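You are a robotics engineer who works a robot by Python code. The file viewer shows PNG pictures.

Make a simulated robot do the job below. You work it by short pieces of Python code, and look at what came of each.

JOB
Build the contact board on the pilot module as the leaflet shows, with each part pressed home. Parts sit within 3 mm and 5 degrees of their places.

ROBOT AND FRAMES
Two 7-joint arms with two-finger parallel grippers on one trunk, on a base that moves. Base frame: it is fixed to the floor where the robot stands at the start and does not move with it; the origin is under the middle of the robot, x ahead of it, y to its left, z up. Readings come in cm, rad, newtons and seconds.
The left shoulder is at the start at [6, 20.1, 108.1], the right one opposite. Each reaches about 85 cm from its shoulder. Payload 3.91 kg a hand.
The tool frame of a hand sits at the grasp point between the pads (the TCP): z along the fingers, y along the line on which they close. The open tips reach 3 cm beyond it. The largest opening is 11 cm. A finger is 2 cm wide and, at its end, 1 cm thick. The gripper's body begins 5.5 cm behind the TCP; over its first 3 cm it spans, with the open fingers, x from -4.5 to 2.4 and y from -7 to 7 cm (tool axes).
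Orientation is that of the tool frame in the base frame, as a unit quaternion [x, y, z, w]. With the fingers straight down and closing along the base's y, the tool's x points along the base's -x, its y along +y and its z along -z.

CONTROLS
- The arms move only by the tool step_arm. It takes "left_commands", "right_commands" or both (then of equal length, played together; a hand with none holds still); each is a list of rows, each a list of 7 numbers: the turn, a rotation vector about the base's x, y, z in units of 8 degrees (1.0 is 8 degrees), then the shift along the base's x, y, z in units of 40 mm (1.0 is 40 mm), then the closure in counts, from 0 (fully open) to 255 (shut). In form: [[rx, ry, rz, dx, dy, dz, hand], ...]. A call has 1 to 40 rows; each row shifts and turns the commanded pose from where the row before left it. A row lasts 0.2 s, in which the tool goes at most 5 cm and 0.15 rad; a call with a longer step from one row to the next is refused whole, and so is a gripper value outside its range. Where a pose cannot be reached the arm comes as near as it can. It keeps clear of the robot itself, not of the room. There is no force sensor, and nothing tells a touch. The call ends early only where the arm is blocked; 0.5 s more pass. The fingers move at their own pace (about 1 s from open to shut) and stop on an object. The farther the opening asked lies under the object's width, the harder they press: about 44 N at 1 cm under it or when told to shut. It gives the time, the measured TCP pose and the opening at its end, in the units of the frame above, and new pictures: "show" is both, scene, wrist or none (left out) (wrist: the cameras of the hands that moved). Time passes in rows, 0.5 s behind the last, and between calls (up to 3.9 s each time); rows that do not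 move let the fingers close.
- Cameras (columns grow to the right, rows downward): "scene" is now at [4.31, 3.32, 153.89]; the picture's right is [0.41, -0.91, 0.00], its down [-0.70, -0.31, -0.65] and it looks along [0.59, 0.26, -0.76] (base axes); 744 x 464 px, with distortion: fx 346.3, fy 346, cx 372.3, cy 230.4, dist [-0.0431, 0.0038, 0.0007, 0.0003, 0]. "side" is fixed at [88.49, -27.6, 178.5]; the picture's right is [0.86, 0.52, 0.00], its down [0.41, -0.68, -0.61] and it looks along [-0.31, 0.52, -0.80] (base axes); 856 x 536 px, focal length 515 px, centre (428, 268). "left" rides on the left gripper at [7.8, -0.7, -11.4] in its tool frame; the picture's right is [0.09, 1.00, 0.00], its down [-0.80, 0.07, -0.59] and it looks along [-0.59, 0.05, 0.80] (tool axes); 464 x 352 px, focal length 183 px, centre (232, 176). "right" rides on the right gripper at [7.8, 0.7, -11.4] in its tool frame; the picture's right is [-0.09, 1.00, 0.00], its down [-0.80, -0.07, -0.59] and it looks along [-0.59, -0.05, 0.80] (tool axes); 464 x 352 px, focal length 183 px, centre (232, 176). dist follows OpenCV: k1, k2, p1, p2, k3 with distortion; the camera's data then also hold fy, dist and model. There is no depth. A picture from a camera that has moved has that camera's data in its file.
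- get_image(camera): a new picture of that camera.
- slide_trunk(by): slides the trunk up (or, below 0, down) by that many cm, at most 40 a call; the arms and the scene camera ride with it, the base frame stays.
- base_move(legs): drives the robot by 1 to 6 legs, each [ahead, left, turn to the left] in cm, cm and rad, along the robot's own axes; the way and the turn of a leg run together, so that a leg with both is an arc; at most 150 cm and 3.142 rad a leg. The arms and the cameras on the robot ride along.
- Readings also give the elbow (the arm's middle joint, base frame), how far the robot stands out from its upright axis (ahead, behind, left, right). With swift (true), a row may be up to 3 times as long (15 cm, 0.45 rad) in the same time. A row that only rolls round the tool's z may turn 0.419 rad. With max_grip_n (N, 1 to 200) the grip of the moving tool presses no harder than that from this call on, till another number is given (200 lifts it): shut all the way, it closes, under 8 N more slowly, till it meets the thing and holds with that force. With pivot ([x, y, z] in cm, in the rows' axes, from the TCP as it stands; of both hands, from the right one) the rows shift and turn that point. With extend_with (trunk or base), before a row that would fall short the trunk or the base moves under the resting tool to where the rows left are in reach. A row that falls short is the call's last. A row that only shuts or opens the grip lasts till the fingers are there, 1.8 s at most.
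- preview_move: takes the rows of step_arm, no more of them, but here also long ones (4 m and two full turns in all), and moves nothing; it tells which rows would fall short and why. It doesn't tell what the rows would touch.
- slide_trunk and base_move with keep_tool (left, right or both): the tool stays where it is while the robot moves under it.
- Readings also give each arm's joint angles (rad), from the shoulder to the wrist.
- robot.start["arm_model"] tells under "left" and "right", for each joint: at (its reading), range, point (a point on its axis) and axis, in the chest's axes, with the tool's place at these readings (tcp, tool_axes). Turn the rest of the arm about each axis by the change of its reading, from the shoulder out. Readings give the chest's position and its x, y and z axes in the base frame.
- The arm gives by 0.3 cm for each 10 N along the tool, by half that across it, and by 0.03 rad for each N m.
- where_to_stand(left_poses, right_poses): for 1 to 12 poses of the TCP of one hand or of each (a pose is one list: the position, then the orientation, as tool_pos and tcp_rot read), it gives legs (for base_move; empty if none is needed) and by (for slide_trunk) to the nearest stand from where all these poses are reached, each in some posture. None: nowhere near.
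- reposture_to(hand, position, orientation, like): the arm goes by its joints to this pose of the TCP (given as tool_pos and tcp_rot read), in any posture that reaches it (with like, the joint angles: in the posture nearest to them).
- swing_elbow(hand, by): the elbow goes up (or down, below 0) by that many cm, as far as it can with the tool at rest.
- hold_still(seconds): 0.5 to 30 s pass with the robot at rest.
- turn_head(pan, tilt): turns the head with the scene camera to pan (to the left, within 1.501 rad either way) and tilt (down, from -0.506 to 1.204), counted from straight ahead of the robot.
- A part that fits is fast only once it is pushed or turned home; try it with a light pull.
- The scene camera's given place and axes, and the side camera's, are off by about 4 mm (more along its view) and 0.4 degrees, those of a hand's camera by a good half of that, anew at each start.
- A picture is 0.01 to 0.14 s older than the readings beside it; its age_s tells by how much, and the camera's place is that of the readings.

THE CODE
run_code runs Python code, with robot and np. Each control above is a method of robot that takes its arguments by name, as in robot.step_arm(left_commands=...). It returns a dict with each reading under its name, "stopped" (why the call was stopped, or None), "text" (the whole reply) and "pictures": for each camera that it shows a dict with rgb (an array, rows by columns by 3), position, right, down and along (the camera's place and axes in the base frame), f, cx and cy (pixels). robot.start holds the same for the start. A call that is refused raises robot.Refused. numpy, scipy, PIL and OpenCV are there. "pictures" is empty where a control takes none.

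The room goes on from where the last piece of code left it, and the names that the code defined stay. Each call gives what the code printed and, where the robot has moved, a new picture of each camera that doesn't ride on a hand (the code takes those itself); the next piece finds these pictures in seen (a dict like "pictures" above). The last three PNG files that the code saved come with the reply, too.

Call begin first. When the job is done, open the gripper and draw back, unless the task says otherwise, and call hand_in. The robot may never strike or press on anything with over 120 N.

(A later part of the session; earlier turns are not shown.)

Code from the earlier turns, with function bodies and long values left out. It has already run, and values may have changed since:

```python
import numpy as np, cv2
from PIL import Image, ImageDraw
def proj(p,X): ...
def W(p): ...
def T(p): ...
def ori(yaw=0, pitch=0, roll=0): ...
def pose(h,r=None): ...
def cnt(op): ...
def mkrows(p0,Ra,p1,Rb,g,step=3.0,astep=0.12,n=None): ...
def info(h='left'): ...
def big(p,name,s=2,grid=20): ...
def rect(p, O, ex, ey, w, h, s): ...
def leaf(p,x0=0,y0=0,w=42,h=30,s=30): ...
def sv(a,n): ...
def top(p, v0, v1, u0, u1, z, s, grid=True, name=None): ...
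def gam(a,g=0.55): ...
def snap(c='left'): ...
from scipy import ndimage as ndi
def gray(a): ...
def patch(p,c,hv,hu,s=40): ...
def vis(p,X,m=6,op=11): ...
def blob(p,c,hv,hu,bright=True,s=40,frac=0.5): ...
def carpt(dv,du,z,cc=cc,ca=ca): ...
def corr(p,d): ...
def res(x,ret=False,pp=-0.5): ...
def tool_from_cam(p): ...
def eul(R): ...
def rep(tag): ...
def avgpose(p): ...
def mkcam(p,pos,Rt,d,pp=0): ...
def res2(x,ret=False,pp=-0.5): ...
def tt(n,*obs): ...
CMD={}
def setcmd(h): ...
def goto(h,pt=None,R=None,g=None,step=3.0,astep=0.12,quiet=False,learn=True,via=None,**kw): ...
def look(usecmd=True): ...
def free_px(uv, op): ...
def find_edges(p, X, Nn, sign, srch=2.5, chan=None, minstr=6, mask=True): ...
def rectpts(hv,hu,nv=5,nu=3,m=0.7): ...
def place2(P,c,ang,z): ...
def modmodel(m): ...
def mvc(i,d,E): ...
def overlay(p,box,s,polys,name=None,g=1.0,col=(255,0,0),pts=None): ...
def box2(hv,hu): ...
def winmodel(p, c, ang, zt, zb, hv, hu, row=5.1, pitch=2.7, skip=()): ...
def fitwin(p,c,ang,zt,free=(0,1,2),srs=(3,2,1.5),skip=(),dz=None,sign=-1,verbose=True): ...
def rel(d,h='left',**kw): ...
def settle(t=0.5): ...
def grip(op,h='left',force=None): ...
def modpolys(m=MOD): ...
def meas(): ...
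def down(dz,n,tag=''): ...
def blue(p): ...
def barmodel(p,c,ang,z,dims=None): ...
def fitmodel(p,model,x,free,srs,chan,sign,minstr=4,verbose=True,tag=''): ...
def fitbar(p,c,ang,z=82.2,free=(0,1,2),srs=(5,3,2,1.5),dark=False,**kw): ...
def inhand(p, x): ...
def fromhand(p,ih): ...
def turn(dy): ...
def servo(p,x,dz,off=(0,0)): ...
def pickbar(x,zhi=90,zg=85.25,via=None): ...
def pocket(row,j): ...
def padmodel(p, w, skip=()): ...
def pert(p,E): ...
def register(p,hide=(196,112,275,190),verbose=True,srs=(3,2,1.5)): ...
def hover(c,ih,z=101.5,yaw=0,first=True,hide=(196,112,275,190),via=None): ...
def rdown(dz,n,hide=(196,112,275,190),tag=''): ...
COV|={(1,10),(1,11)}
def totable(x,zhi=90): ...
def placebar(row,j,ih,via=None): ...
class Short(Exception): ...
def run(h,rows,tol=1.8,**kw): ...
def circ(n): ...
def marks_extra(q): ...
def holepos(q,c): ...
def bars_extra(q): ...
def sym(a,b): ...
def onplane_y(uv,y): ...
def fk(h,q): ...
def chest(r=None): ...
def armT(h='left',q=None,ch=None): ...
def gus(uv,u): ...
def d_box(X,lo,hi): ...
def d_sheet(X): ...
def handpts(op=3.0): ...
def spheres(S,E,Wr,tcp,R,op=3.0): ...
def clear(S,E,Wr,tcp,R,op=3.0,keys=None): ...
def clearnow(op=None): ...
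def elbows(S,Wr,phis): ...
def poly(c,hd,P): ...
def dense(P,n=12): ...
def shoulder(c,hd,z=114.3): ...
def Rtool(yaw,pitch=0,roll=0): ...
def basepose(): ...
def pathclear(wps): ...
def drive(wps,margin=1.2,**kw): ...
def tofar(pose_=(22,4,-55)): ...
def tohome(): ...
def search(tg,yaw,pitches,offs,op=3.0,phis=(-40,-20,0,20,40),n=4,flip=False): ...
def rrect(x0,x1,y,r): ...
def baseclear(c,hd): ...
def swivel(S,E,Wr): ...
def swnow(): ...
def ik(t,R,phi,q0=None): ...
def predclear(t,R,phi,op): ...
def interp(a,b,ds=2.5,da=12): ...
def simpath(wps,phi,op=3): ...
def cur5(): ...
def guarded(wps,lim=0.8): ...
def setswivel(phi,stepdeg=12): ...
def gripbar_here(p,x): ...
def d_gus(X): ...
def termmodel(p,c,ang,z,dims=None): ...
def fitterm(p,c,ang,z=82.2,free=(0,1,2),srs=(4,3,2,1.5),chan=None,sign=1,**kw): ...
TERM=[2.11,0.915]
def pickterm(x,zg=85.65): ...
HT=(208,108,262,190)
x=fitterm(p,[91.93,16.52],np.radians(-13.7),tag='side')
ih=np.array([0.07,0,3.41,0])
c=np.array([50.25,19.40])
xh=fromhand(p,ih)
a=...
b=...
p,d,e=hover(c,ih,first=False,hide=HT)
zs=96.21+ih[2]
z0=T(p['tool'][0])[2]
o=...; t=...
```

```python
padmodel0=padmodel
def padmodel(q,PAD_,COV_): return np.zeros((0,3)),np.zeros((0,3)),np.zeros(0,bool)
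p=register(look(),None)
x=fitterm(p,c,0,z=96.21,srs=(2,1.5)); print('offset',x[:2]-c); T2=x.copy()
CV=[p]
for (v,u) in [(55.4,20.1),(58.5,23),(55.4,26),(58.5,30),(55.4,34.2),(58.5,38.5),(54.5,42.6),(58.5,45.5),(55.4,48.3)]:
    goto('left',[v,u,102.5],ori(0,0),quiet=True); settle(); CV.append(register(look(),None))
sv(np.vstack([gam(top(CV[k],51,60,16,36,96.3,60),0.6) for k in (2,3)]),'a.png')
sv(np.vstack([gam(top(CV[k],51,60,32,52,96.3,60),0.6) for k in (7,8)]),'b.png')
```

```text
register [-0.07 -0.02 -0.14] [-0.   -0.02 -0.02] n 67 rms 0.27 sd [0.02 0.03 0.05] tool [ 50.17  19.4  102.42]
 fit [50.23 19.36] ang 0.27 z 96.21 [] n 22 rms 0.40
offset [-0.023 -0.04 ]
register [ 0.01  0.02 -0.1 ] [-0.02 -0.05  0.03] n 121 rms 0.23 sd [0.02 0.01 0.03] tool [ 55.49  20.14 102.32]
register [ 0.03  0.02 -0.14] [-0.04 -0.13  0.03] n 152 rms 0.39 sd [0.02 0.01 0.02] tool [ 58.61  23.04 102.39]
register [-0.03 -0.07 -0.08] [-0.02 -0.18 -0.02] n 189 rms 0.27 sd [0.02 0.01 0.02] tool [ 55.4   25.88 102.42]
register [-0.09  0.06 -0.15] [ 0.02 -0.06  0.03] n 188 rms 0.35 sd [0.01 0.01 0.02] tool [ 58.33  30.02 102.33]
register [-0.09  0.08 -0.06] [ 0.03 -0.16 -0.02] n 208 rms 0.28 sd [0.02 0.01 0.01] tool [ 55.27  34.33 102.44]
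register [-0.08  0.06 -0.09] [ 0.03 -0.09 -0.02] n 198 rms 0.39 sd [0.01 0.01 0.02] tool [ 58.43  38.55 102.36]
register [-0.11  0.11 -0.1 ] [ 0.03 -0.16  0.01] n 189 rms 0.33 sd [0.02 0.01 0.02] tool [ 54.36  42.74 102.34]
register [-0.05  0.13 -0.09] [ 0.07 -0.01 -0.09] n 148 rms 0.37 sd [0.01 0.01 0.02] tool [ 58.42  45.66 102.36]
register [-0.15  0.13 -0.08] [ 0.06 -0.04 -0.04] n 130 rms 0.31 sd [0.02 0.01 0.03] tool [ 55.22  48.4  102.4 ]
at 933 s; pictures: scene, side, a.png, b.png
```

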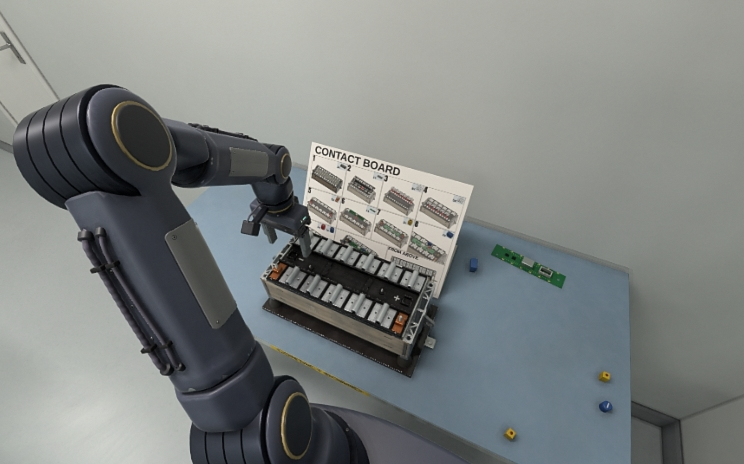

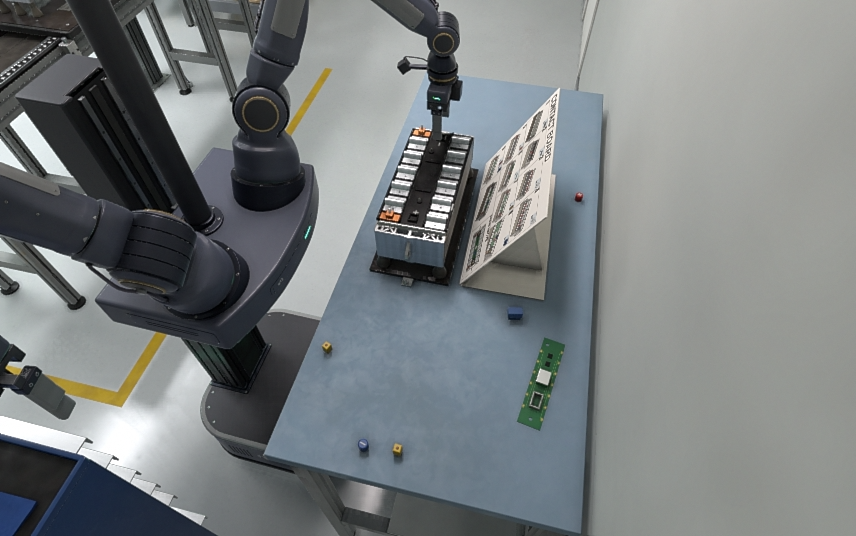

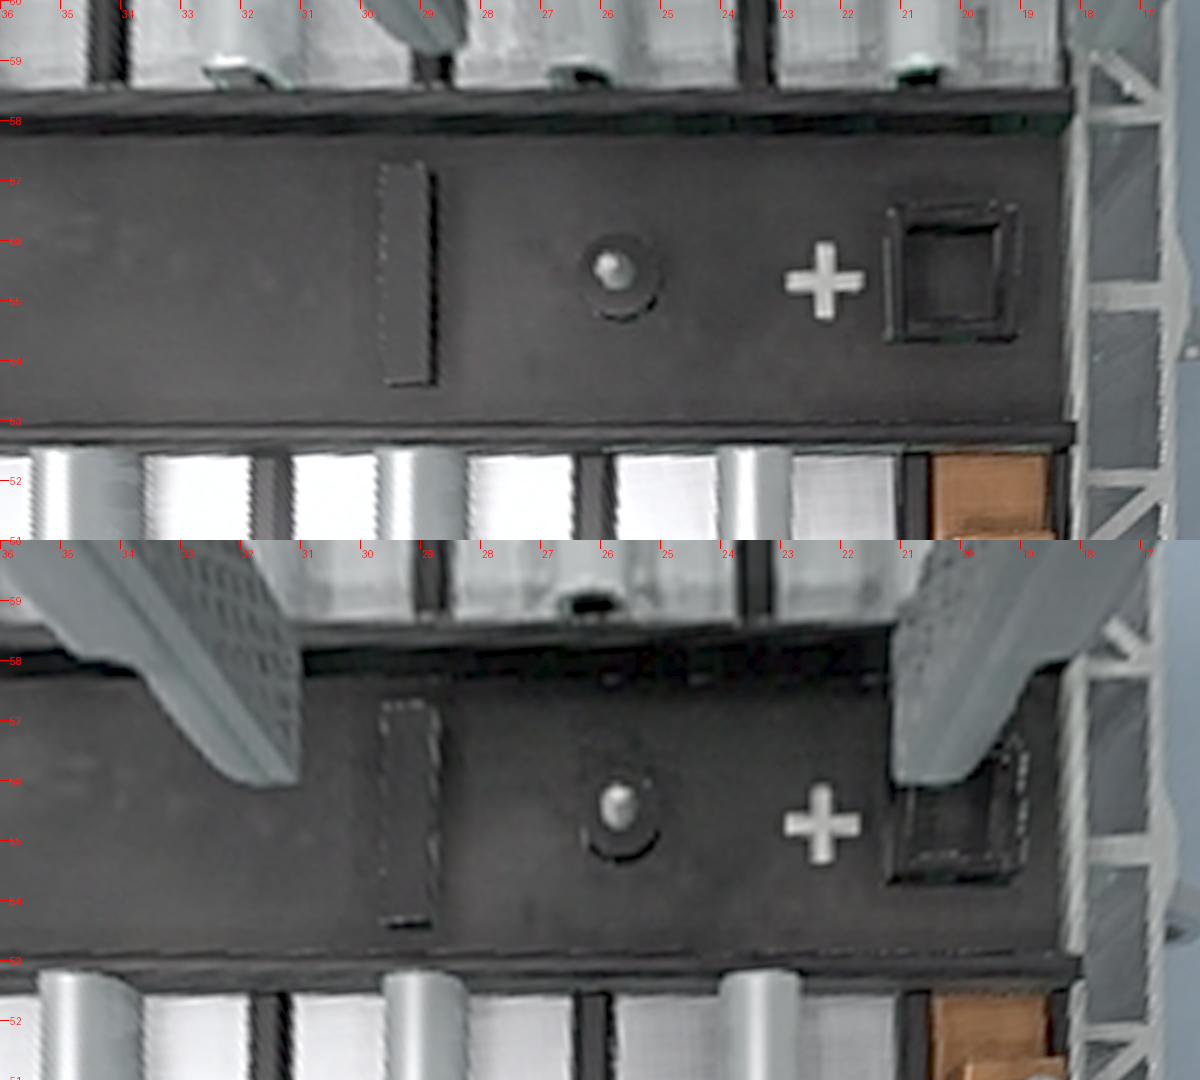

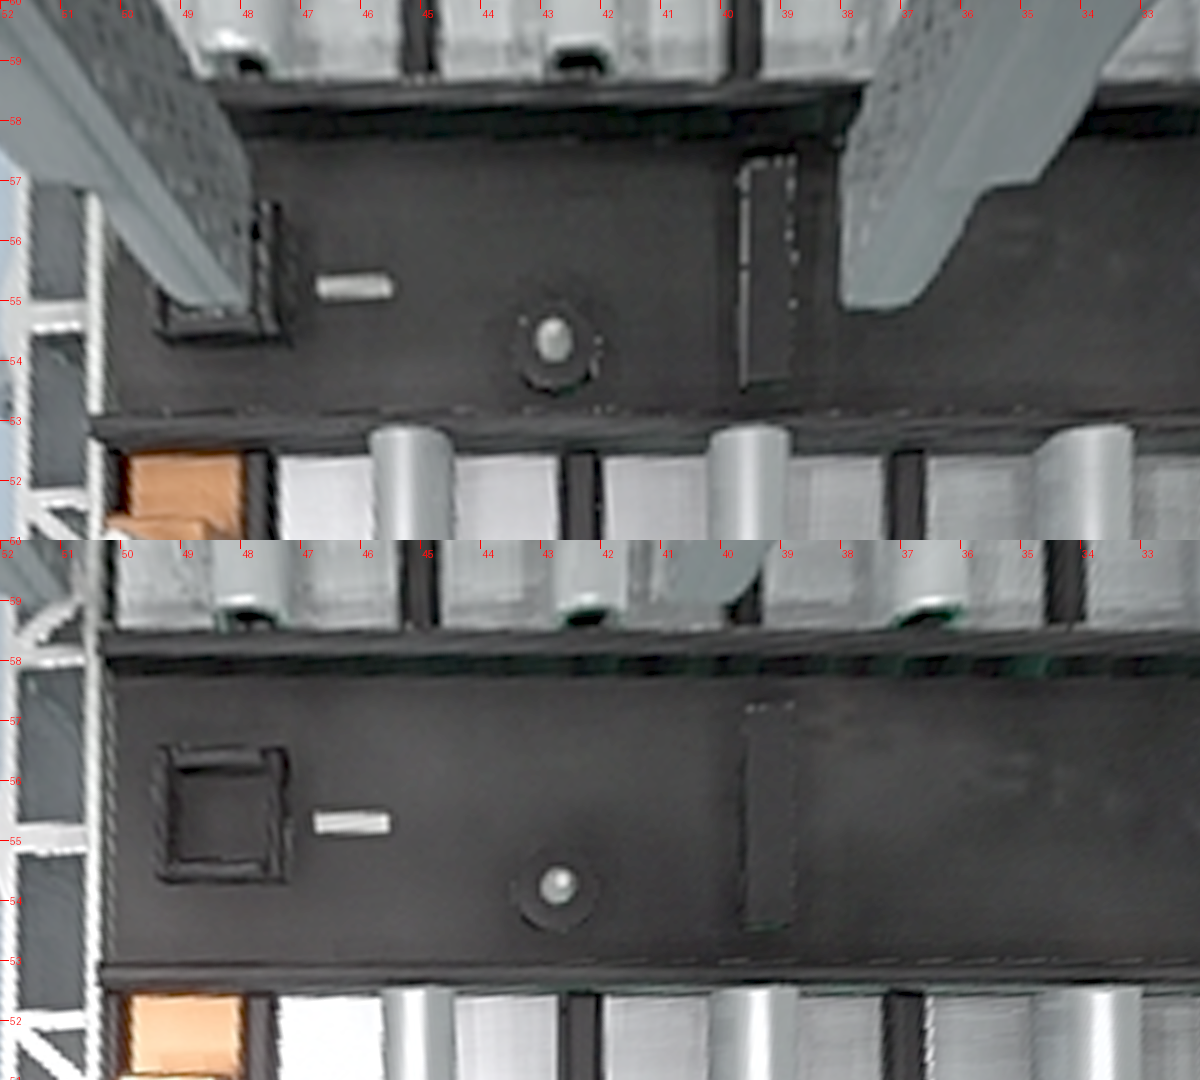

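```python
def cropat(p,X,half=14,s=10,g=0.6,polys=[],pts=None):
    uv=proj(p,W(np.array([X],float)))[0]; b=(int(uv[0])-half,int(uv[1])-half,int(uv[0])+half,int(uv[1])+half)
    return overlay(p,b,s,polys,None,g=g,pts=pts)
def pixblob(p,X,half=7,frac=0.35):
    uv=proj(p,W(np.array([X],float)))[0]; x0,y0=int(round(uv[0]))-half,int(round(uv[1]))-half
    g=gray(p['rgb'])[y0:y0+2*half+1,x0:x0+2*half+1]; lo=np.percentile(g,30); hi=np.percentile(g,96)
    m=np.clip((g-lo-0.15*(hi-lo))/(frac*(hi-lo)),0,1); L,n=ndi.label(m>0)
    k=np.argmax(ndi.sum(m,L,range(1,n+1)))+1; y,x=ndi.center_of_mass(m*(L==k)); return np.array([x0+x,y0+y])
def tri2(obs):
    X0=np.zeros(3)
    A=np.zeros((3,3));b=np.zeros(3)
    for p,uv in obs:
        d=p['along']+(uv[0]-p['cx'])/p['f']*p['right']+(uv[1]-p['cy'])/p['f']*p['down']; d/=np.linalg.norm(d)
        M=np.eye(3)-np.outer(d,d); A+=M; b+=M@p['position']
    X=np.linalg.solve(A,b); res=np.array([proj(p,X[None])[0]-uv for p,uv in obs]); return T(X),res
for X,ks in [([55.37,25.71,96.7],[0,1,2,3,4,5]),([54.17,42.71,96.7],[5,6,7,8,9])]:
    obs=[(CV[k],pixblob(CV[k],X)) for k in ks if free_px(proj(CV[k],W(np.array([X]))),8)[0]]
    Y,res=tri2(obs); print(Y.round(3),res.round(1).tolist())
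rows=[np.hstack([cropat(CV[k],[55.37,25.71,96.4],half=12,s=8) for k in (0,1,2,3,4,5)]),np.hstack([cropat(CV[k],[54.17,42.71,96.4],half=12,s=8) for k in (4,5,6,7,8,9)]),
 np.hstack([cropat(CV[k],[55.37,20.1,96.4],half=16,s=6) for k in (0,1,2,3,4,5)]),np.hstack([cropat(CV[k],[55.37,48.3,96.4],half=16,s=6) for k in (4,5,6,7,8,9)])]
sv(np.vstack(rows),'a.png')
```

```text
[55.339 25.704 96.801] [[-0.0, -0.0], [0.0, 0.0], [-0.0, 0.0], [-0.0, -0.0]]
[54.118 42.771 96.802] [[0.1, -0.0], [-0.3, 0.1], [0.2, 0.1], [0.0, -0.2], [-0.1, -0.0]]
at 933 s; pictures: a.png
```

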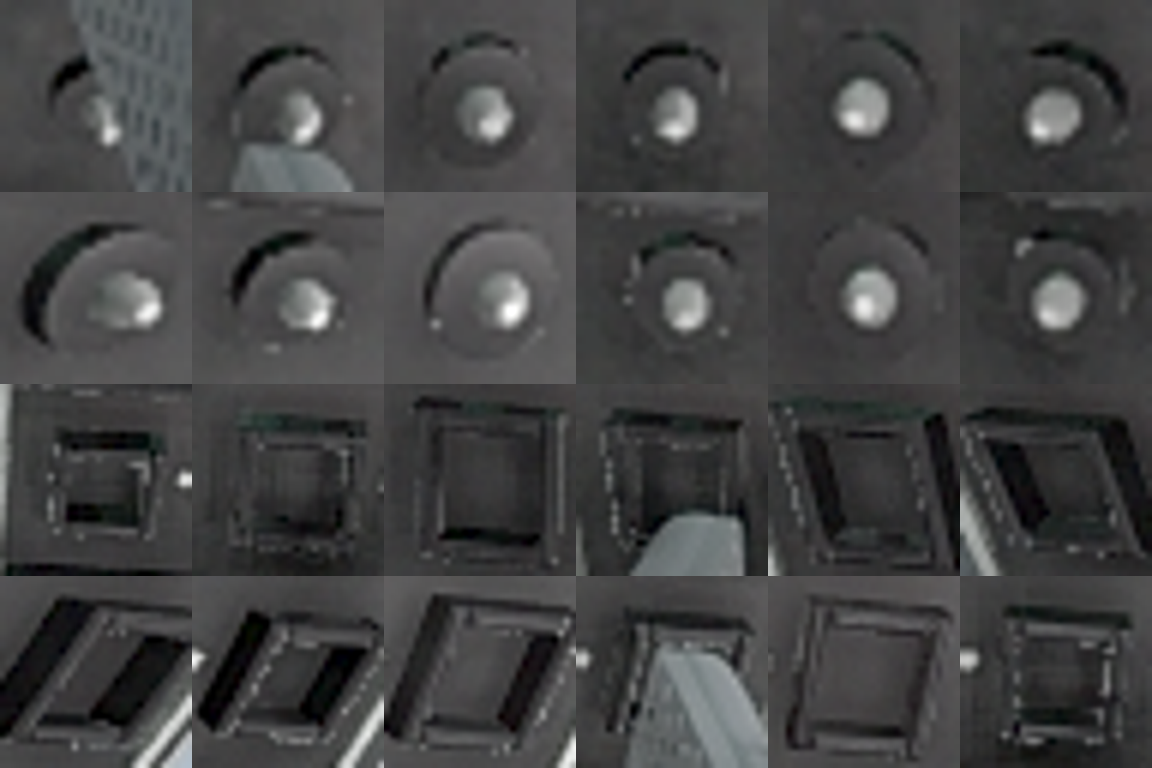

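```python
PINS=np.array([[55.34,25.70],[54.12,42.77]])
def topm(p,c,h,z,s=70,polys=[],g=0.5,hv=None):
    hv=hv or h
    a=gam(patch(p,[c[0],c[1],z],hv,h,s),g); im=Image.fromarray(a); dr=ImageDraw.Draw(im)
    for P in polys:
        dr.line([((c[1]+h-q[1])*s,(c[0]+hv-q[0])*s) for q in P],fill=(255,0,0))
    return np.array(im)
def sockrow(ks,c,z): return np.hstack([topm(CV[k],c,1.7,z,polys=[box2(1.08,1.08)+c,box2(.78,.78)+c]) for k in ks])
SR=np.array([55.35,20.12]); SL=np.array([55.35,48.32])
sv(np.vstack([sockrow((0,1,2,4,5),SR,96.65),sockrow((4,5,6,8,9),SL,96.65),sockrow((0,1,2,4,5),SR,96.05),sockrow((4,5,6,8,9),SL,96.05)]),'a.png')
```

```text
at 933 s; pictures: a.png
```

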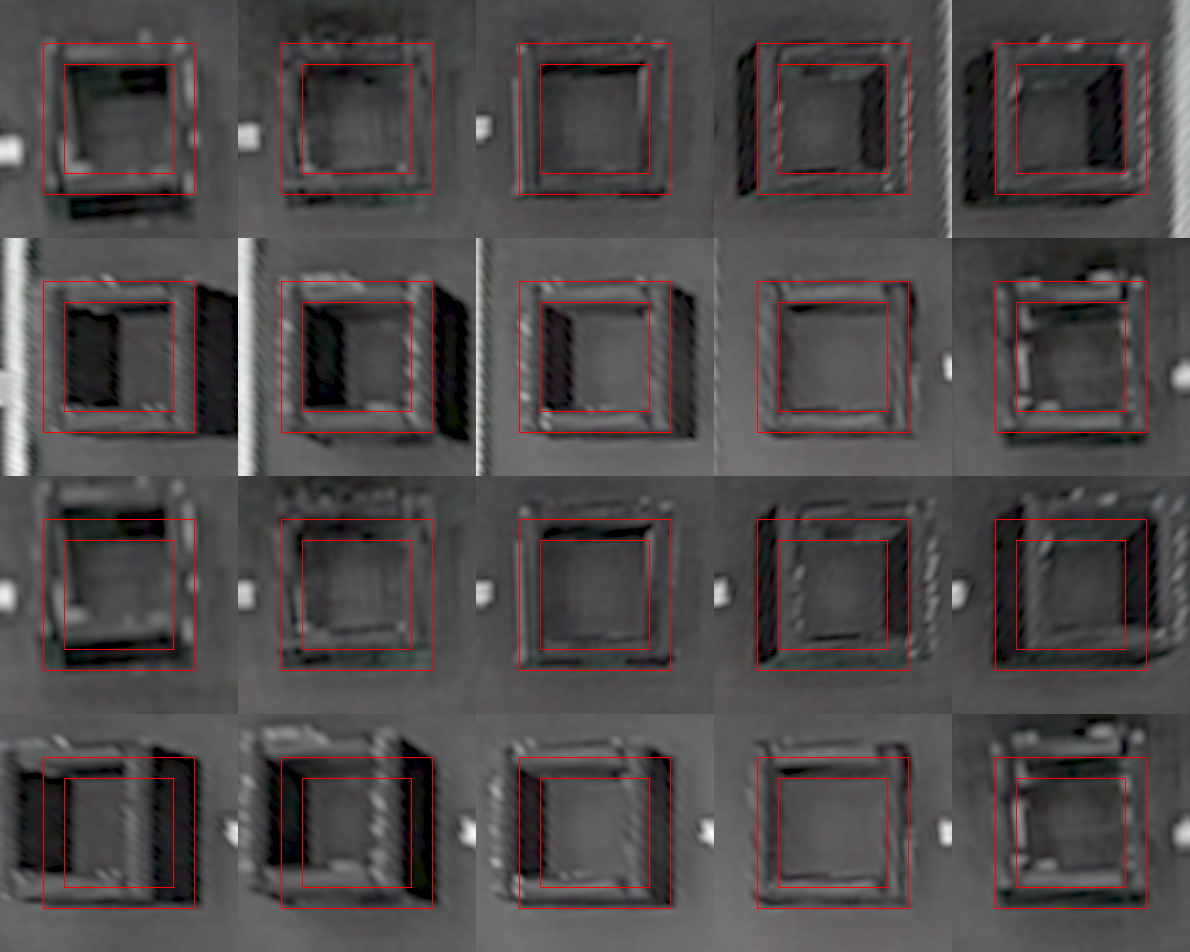

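```python
SR=np.array([55.36,20.12]); SL=np.array([55.34,48.33])
tofar((22,4,-55))
goto('left',[84,-5,96],ori(-9.5,0),g=cnt(8),via=[([75,-10,106],ori(-20,0))]); settle()
print(swnow(),clearnow())
PV=[look()]
for w in [(88,-4.4,89,-9.5,0),(89,2,89,-9.5,0),(86.7,-11,89,-9.5,0),(90.5,-5,89,-9.5,0),(82,-3.5,89,-9.5,0)]:
    guarded([w]); settle(); PV.append(look())
sv(np.vstack([np.hstack([PV[k]['rgb'][20:220] for k in ks]) for ks in [(0,1),(2,3),(4,5)]]),'a.png')
top(PV[4],83,93,-16,8,82.15,50,name='b.png')
```

```text
path clearance {'module': 4.4, 'legs': 9.4, 'stretch': 12.0, 'col': 12.8, 'cab': 10.2}
base [22.3  4.2] -55.1 {'module': 4.0, 'legs': 9.4, 'stretch': 11.6, 'col': 12.4, 'cab': 10.4} trunk 114.25
left at [84.16 -4.77 96.14] err [0.16 0.23 0.14] ypr [-9.6 -0.1  0. ] op 7.95 q [ 0.46  0.56 -0.15  1.62 -0.3   0.8   0.41] elb [ 65.   7. 138.]
12.136504365186054 {'sheet': 13.3, 'gusset': 21.9, 'wall': 9.3, 'module': 12.3}
at [88.  -4.4 89.  -9.5  0. ] {'sheet': 13.6, 'gusset': 20.1, 'wall': 5.4, 'module': 12.3} swivel 10 q [ 0.56  0.77 -0.14  1.45 -0.27  0.73  0.33]
at [89.   2.  89.  -9.5  0. ] {'sheet': 8.5, 'gusset': 15.3, 'wall': 4.5, 'module': 12.2} swivel 9 q [ 0.7   0.72 -0.12  1.48 -0.26  0.71  0.19]
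at [ 86.7 -11.   89.   -9.5   0. ] {'sheet': 10.5, 'gusset': 17.0, 'wall': 4.8, 'module': 12.2} swivel 11 q [ 0.42  0.83 -0.14  1.4  -0.29  0.76  0.48]
at [90.5 -5.  89.  -9.5  0. ] {'sheet': 13.9, 'gusset': 19.9, 'wall': 3.1, 'module': 12.2} swivel 11 q [ 0.58  0.81 -0.12  1.35 -0.27  0.78  0.32]
at [82.  -3.5 89.  -9.5  0. ] {'sheet': 12.4, 'gusset': 20.1, 'wall': 5.2, 'module': 12.2} swivel 10 q [ 0.49  0.67 -0.18  1.71 -0.31  0.58  0.42]
at 962 s; pictures: scene, side, a.png, b.png
```

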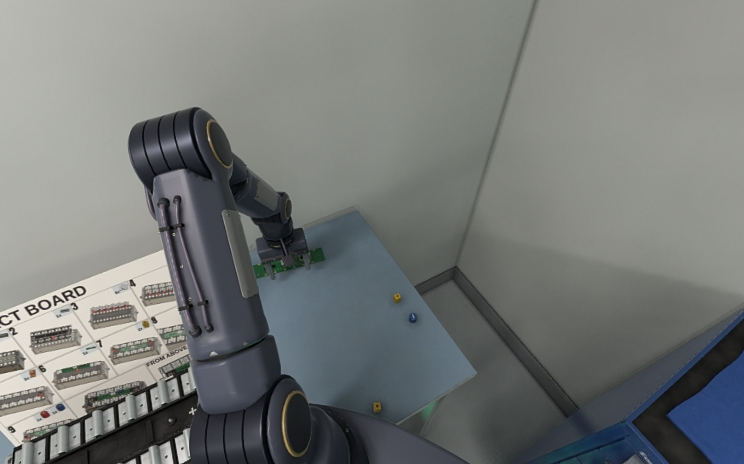

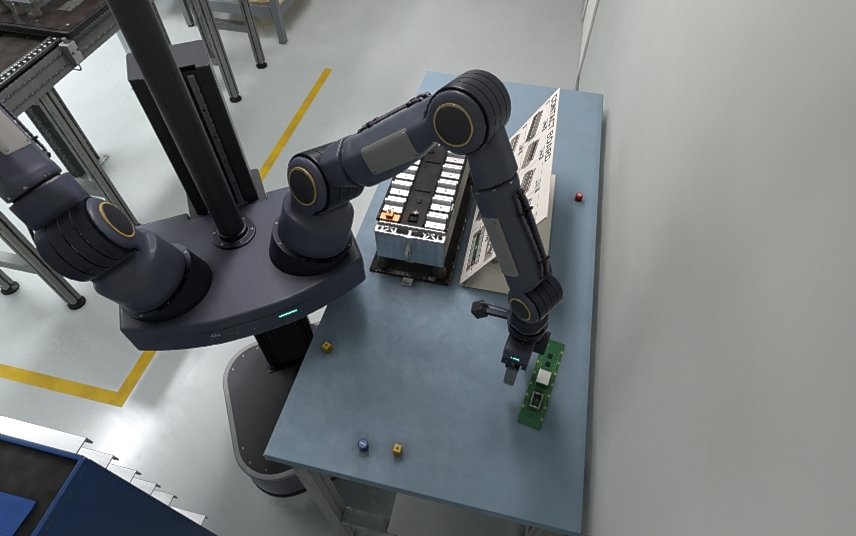

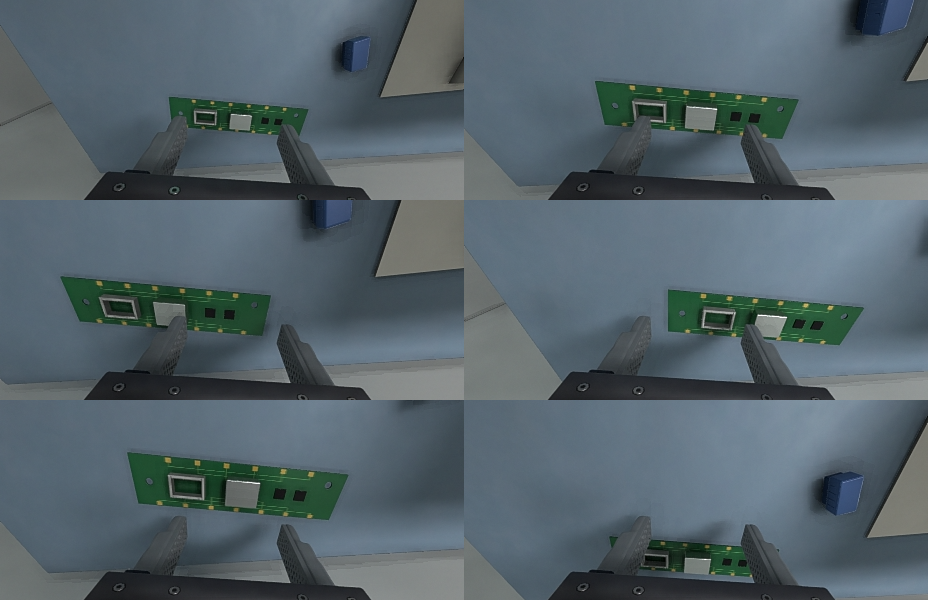

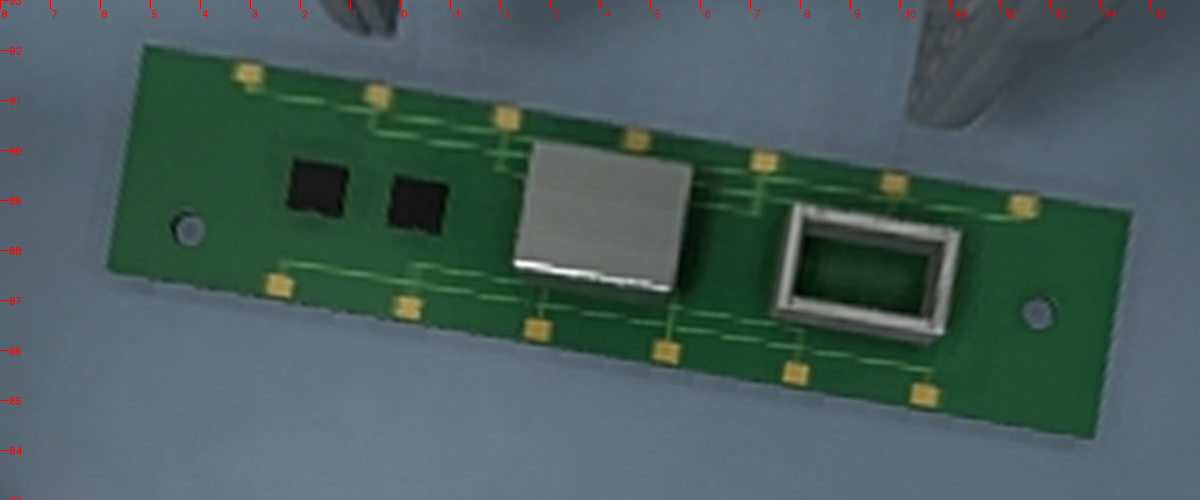

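```python
def green(p):
    a=p['rgb'].astype(float); return 300*(a[...,1]-0.5*(a[...,0]+a[...,2]))/(a.sum(2)+30)
def outline(p,x):
    P,N=rectpts(x[4],x[5],nv=8,nu=40,m=0.95)
    X=place2(P,x[:2],x[2],x[3]); Nw=place2(N,[0,0],x[2],0)
    dc=T(p['position'])-X; X[:,2]-=0.16*((dc*Nw).sum(1)>0)
    return X,Nw,np.ones(len(P),bool)
XB=[]
for p in PV[:5]:
    x=fitmodel(p,lambda x:outline(p,x),[88.15,-4.35,np.radians(-9.7),82.16,2.28,10.0],(0,1,2,4,5),(4,2.5,1.5),green(p),-1); XB.append(x)
def board(p,x,z,s=55,hv=2.8,hu=10.6,polys=[],g=1.0,c=(0,0)):
    a=x[2]; ev=np.array([np.cos(a),np.sin(a),0]); eu=np.array([-np.sin(a),np.cos(a),0])
    o=np.array([x[0],x[1],z])+(hv+c[0])*ev+(hu+c[1])*eu
    A=gam(rect(p,o,-eu,-ev,2*hu,2*hv,s),g); im=Image.fromarray(A); dr=ImageDraw.Draw(im)
    for P in polys: dr.line([((hu+c[1]-q[1])*s,(hv+c[0]-q[0])*s) for q in P],fill=(255,0,0))
    for u in range(int(np.ceil(c[1]-hu)),int(c[1]+hu)+1): dr.line([((hu+c[1]-u)*s,0),((hu+c[1]-u)*s,6)],fill=(255,0,0)); dr.text(((hu+c[1]-u)*s+2,6),str(u),fill=(255,0,0))
    for v in range(int(np.ceil(c[0]-hv)),int(c[0]+hv)+1): dr.line([(0,(hv+c[0]-v)*s),(6,(hv+c[0]-v)*s)],fill=(255,0,0)); dr.text((8,(hv+c[0]-v)*s-5),str(v),fill=(255,0,0))
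    return np.array(im)
cc=np.vstack([circ(24),circ(24)[:1]])
sv(np.vstack([board(PV[k],XB[k],82.16,polys=[box2(2.3,10),cc*0.3+[0,-8.5],cc*0.3+[-1.2,8.5],box2(1.1,1.5)]) for k in (2,3,4)]),'a.png')
sv(np.vstack([board(PV[k],XB[k],83.2,polys=[box2(1.1,1.5),box2(1.0,1.6)+[0,-5]]) for k in (2,3,4)]),'b.png')
```

```text
fit [88.02 -4.42] ang -9.68 z 82.16 [2.235 9.932] n 71 rms 0.22
 fit [88.06 -4.33] ang -9.66 z 82.16 [2.266 9.995] n 79 rms 0.24
 fit [88.09 -4.42] ang -9.64 z 82.16 [ 2.267 10.001] n 87 rms 0.25
 fit [88.12 -4.26] ang -9.61 z 82.16 [ 2.269 10.042] n 87 rms 0.24
 fit [88.17 -4.38] ang -9.65 z 82.16 [2.27  9.995] n 96 rms 0.25
at 962 s; pictures: a.png, b.png
```

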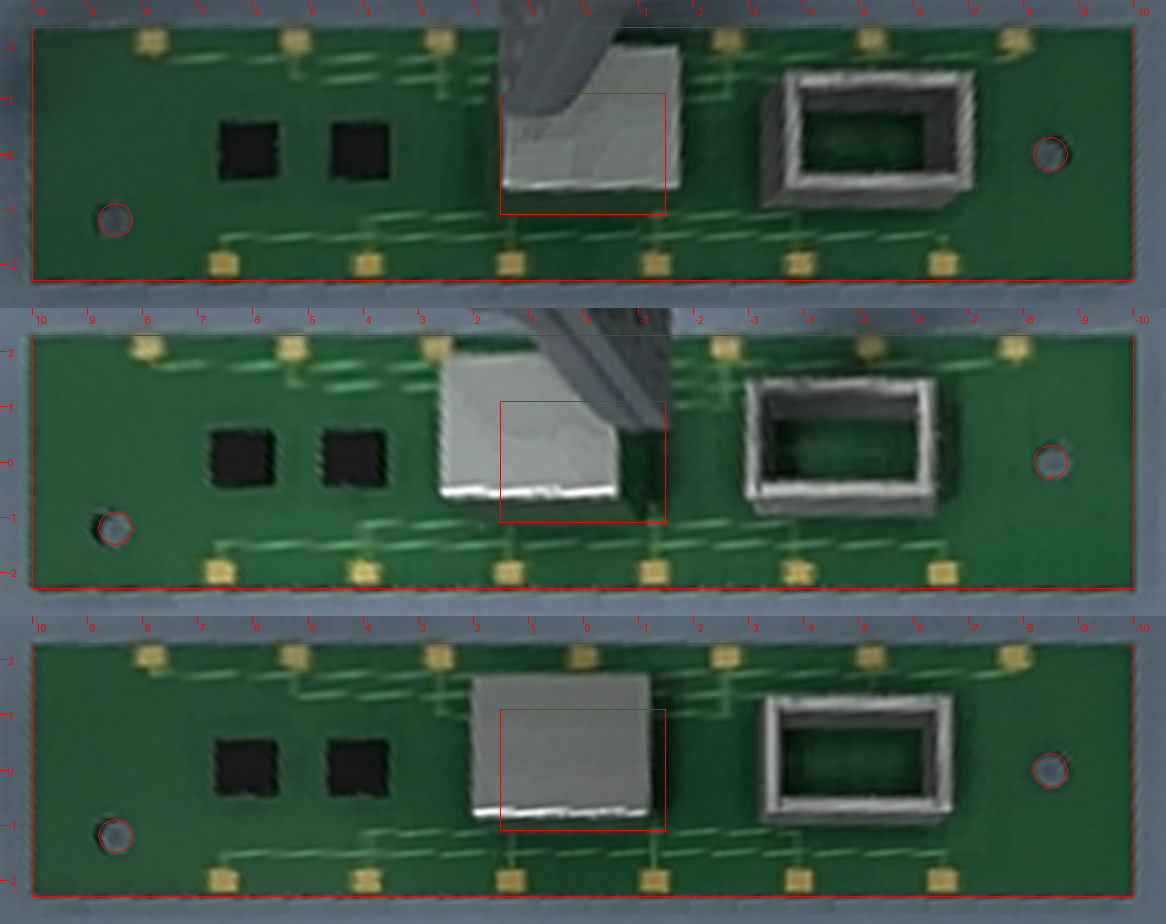

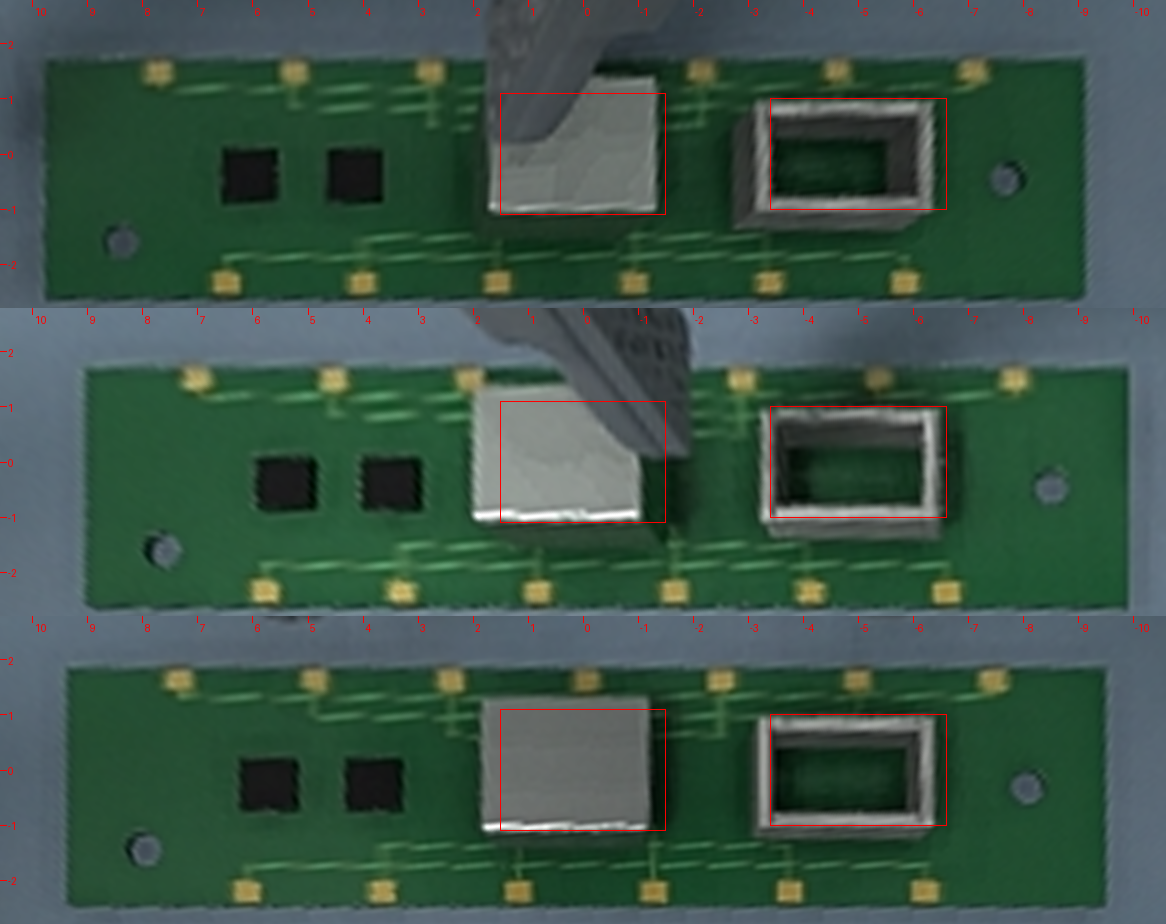

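```python
def fitpcb(p,x,free=(0,1,2),srs=(4,2.5,1.5),**kw):
    def model(y):
        X,Nw,ok=outline(p,y)
        # hide what the can and the socket cover
        dc=T(p['position'])-X; dc/=dc[:,2:3]; ca,sa=np.cos(y[2]),np.sin(y[2])
        for h in np.linspace(0,1.5,7):
            Q=X+dc*h-np.r_[y[:2],0]; a=Q[:,0]*ca+Q[:,1]*sa; b=-Q[:,0]*sa+Q[:,1]*ca
            ok&=~((np.abs(a)<1.5)&(np.abs(b-0.3)<1.8))
            if h<1.1: ok&=~((np.abs(a)<1.3)&(np.abs(b+4.8)<1.9))
        return X,Nw,ok
    return fitmodel(p,model,np.r_[x[:4],2.275,10.0],free,srs,green(p),-1,**kw)
def onboard(x,a,b): return place2(np.array([[a,b]]),x[:2],x[2],0)[0,:2]
x=XB[1].copy(); g=onboard(x,0,0.3)
goto('left',[g[0],g[1],88.5],ori(np.degrees(x[2]),0),g=cnt(4.0),step=1.5); settle()
p=look(); x=fitpcb(p,x,tag='hi'); g=onboard(x,0,0.3)
servo(p,np.r_[g,x[2]],87.0-T(p['tool'][0])[2])
p=look(); x=fitpcb(p,x,tag='lo'); print(inhand(p,x),p['op'])
a=overlay(p,(100,60,370,200),4,[place2(box2(2.3,10),x[:2],x[2],82.16),place2(box2(1.2,1.5)+[0,0.3],x[:2],x[2],83.56),place2(box2(1,1.6)+[0,-4.8],x[:2],x[2],83.06)],'a.png',pts=p['lastpts'])
```

```text
left at [88.08 -4.   88.68] err [-0.03  0.03  0.18] ypr [-9.4  0.1 -0. ] op 4.07 q [ 0.56  0.77 -0.14  1.46 -0.27  0.72  0.33] elb [ 70.   6. 133.]
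hi fit [88.13 -4.28] ang -9.69 z 82.16 [ 2.275 10.   ] n 72 rms 0.22
lo fit [88.11 -4.31] ang -9.70 z 82.16 [ 2.275 10.   ] n 71 rms 0.22
[-0.019 -0.322  4.807 -0.177] 4.07
at 965 s; pictures: scene, side, a.png
```

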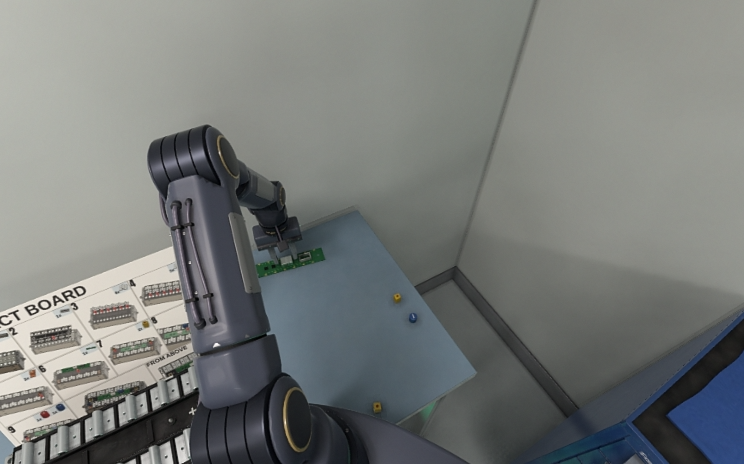

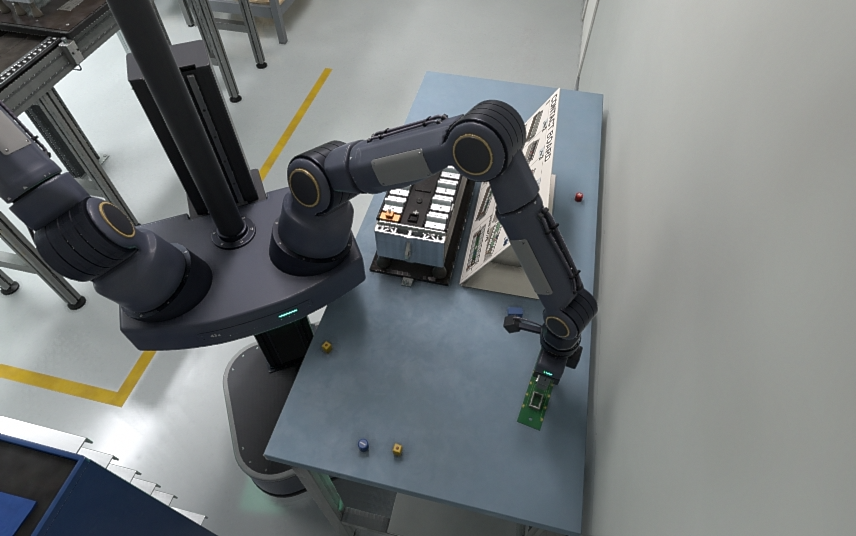

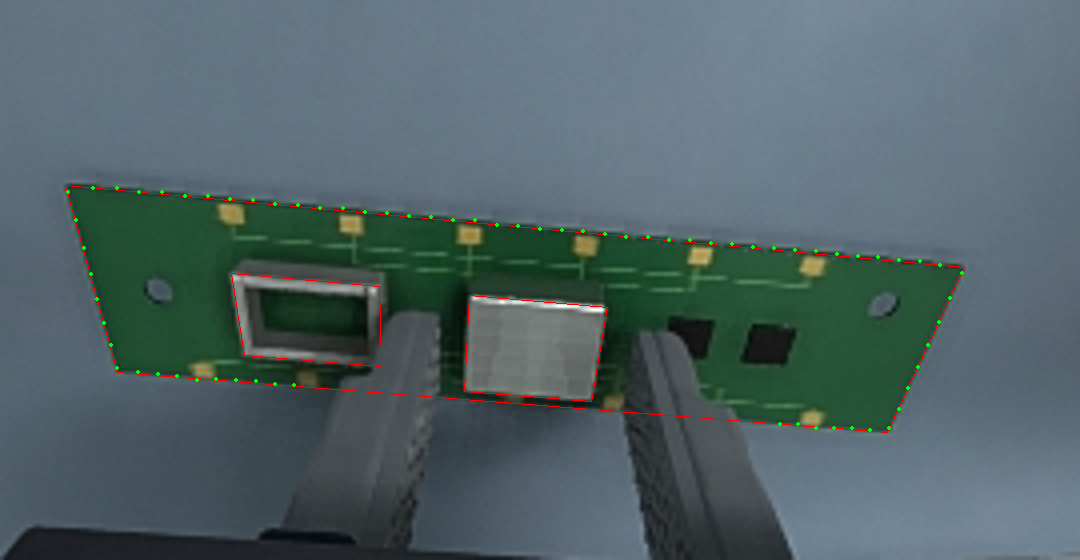

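```python
g=onboard(x,0,0.3)
servo(p,np.r_[g,x[2]],85.42-T(p['tool'][0])[2])
p0=look(); x=fitpcb(p0,x,srs=(2.5,1.5),tag='pre'); print(inhand(p0,x))
r=grip(0,force=35); assert 2.5<r['left_opening']<3.2
p1=look(); x=fitpcb(p1,x,srs=(2.5,1.5),tag='held'); ih=inhand(p1,x); print('in hand',ih)
rel([0,0,3],step=0.8,quiet=True); settle()
p2=look(); x=fromhand(p2,ih); x=fitpcb(p2,x,srs=(2.5,1.5),tag='lifted'); ih2=inhand(p2,x); print('in hand',ih2)
x3=fitpcb(p2,x,free=(0,1,2,3),srs=(2.5,1.5),tag='lifted z'); print(inhand(p2,x3))
sv(np.vstack([overlay(q,(100,90,370,180),4,[],None,pts=q['lastpts']) for q in (p0,p1,p2)]),'a.png')
```

```text
pre fit [88.07 -4.33] ang -9.65 z 82.16 [ 2.275 10.   ] n 71 rms 0.26
[-0.068 -0.284  3.209  0.349]
opening 2.91
held fit [88.07 -4.36] ang -9.60 z 82.16 [ 2.275 10.   ] n 75 rms 0.26
in hand [-0.036 -0.307  3.219  0.343]
lifted fit [88.12 -4.3 ] ang -9.57 z 85.20 [ 2.275 10.   ] n 75 rms 0.30
in hand [-0.032 -0.302  3.219  0.371]
lifted z fit [88.13 -4.31] ang -9.57 z 85.18 [ 2.275 10.   ] n 75 rms 0.29
[-0.023 -0.304  3.239  0.371]
at 970 s; pictures: scene, side, a.png
```

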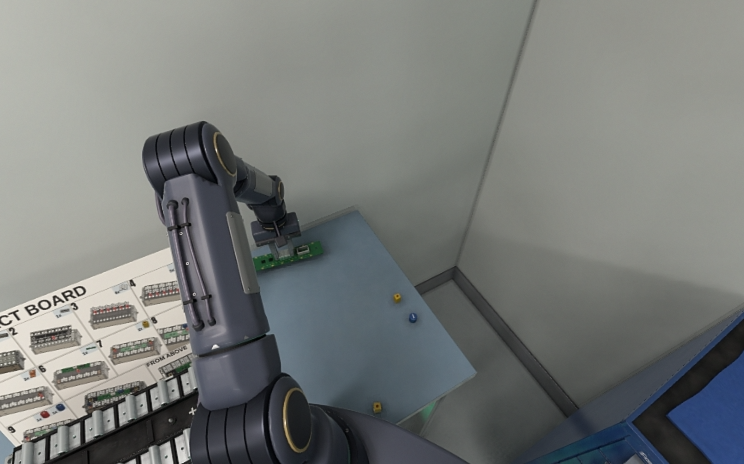

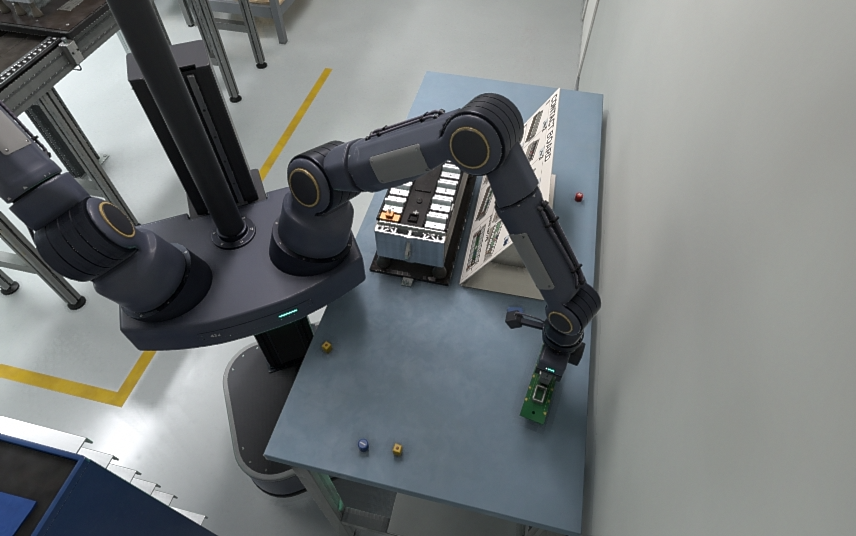

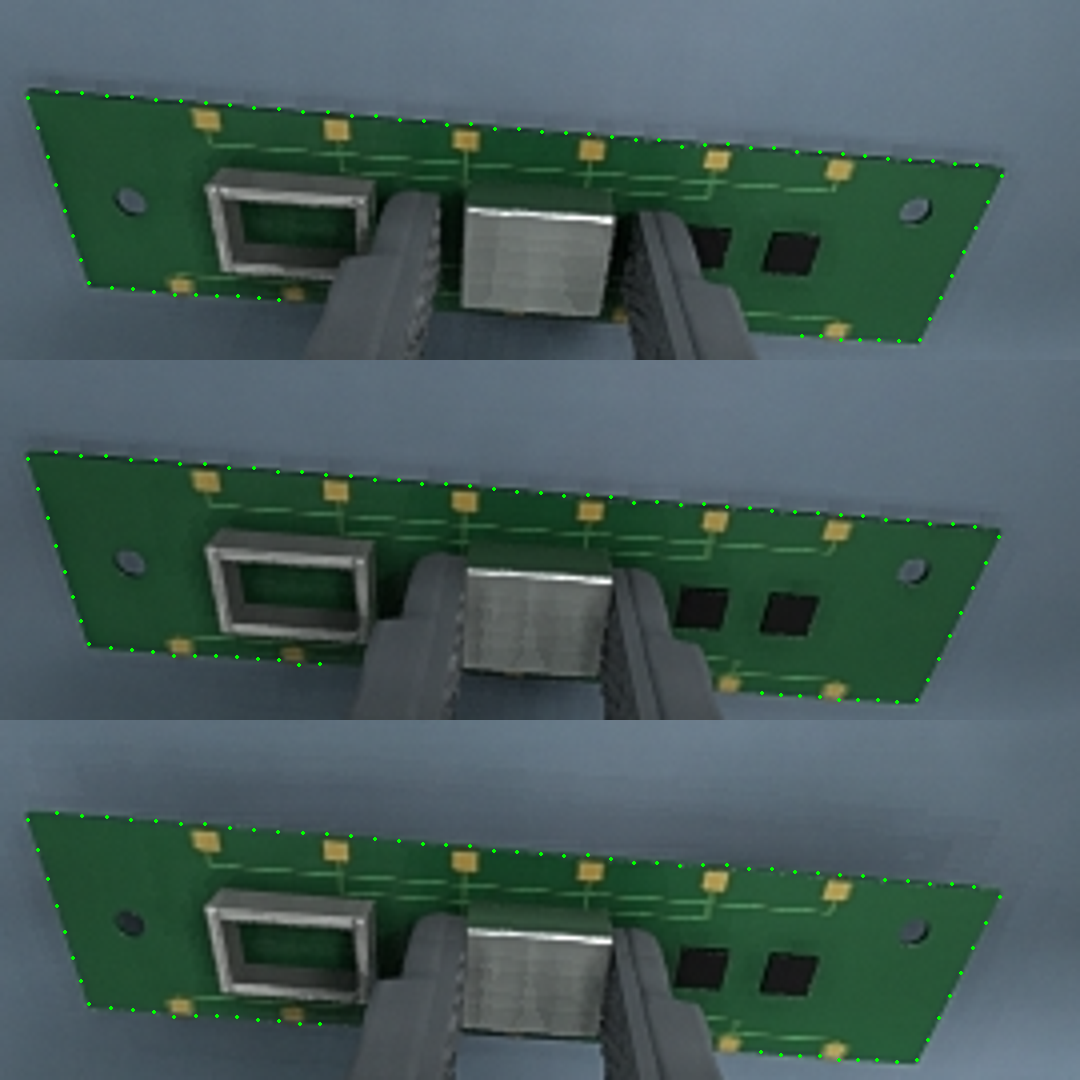

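```python
ihb=np.array([-0.028,-0.303,3.23,0.37])
goto('left',[80,-10,104],ori(-20,0),via=[([87,-5,95],None)],step=2.2)
tohome(); print(cur5(),swnow())
HB=(100,105,358,186)
cb_=np.array([55.33,34.235]); 
def hoverb(z=None,verbose=True):
    if z is not None:
        goto('left',[cb_[0]-ihb[0],cb_[1]-ihb[1],z],ori(-ihb[3],0),step=2); settle()
    p=register(look(),HB,verbose); x=fromhand(p,ihb); 
    d=cb_-x[:2]; e=eul(p['tool'][1]); print('board at',x[:2].round(2),'ang %.2f z %.2f'%(np.degrees(x[2]),x[3]),'corr',d.round(2),'ypr',e.round(2)); return p,x,d
goto('left',[55.3,34.5,106],ori(0,0),quiet=True)
p,x,d=hoverb(102.5)
x2=fitpcb(p,x,free=(0,1,2,3),srs=(2.5,1.5)); print(inhand(p,x2))
overlay(p,(80,40,380,200),4,[place2(box2(2.3,10),x[:2],x[2],x[3])]+[place2(cc*0.25,q,0,96.9) for q in PINS],'a.png',g=0.8,pts=p['lastpts'])
```

```text
left at [ 79.99  -9.98 103.85] err [-0.01  0.02 -0.15] ypr [-19.9   0.1  -0.1] op 2.91 q [ 0.3   0.42 -0.08  1.64 -0.36  0.98  0.42] elb [ 61.   8. 142.]
path clearance {'module': 4.0, 'legs': 9.4, 'stretch': 11.6, 'col': 12.4, 'cab': 10.4}
base [15.5  8.1] 0.2 {'module': 14.5, 'legs': 11.1, 'stretch': 24.2, 'col': 31.7, 'cab': 21.5} trunk 114.28
[ 52.109  28.35  105.956   0.407   0.043] 23.124766178499286
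left at [ 55.33  34.44 102.44] err [-0.03 -0.1  -0.06] ypr [-0.5  0.1 -0. ] op 2.91 q [ 0.12  0.35  0.04  1.97 -0.49  0.85  0.24] elb [ 32.  40. 144.]
register [-0.07  0.03 -0.11] [-0.02 -0.01 -0.03] n 102 rms 0.22 sd [0.01 0.01 0.02] tool [ 55.31  34.55 102.32]
board at [55.28 34.25] ang -0.09 z 99.09 corr [ 0.05 -0.02] ypr [-0.46  0.06  0.02]
 fit [55.03 34.25] ang -0.18 z 99.35 [ 2.275 10.   ] n 70 rms 0.42
[-0.274 -0.309  2.966  0.278]
at 981 s; pictures: scene, side, a.png
```

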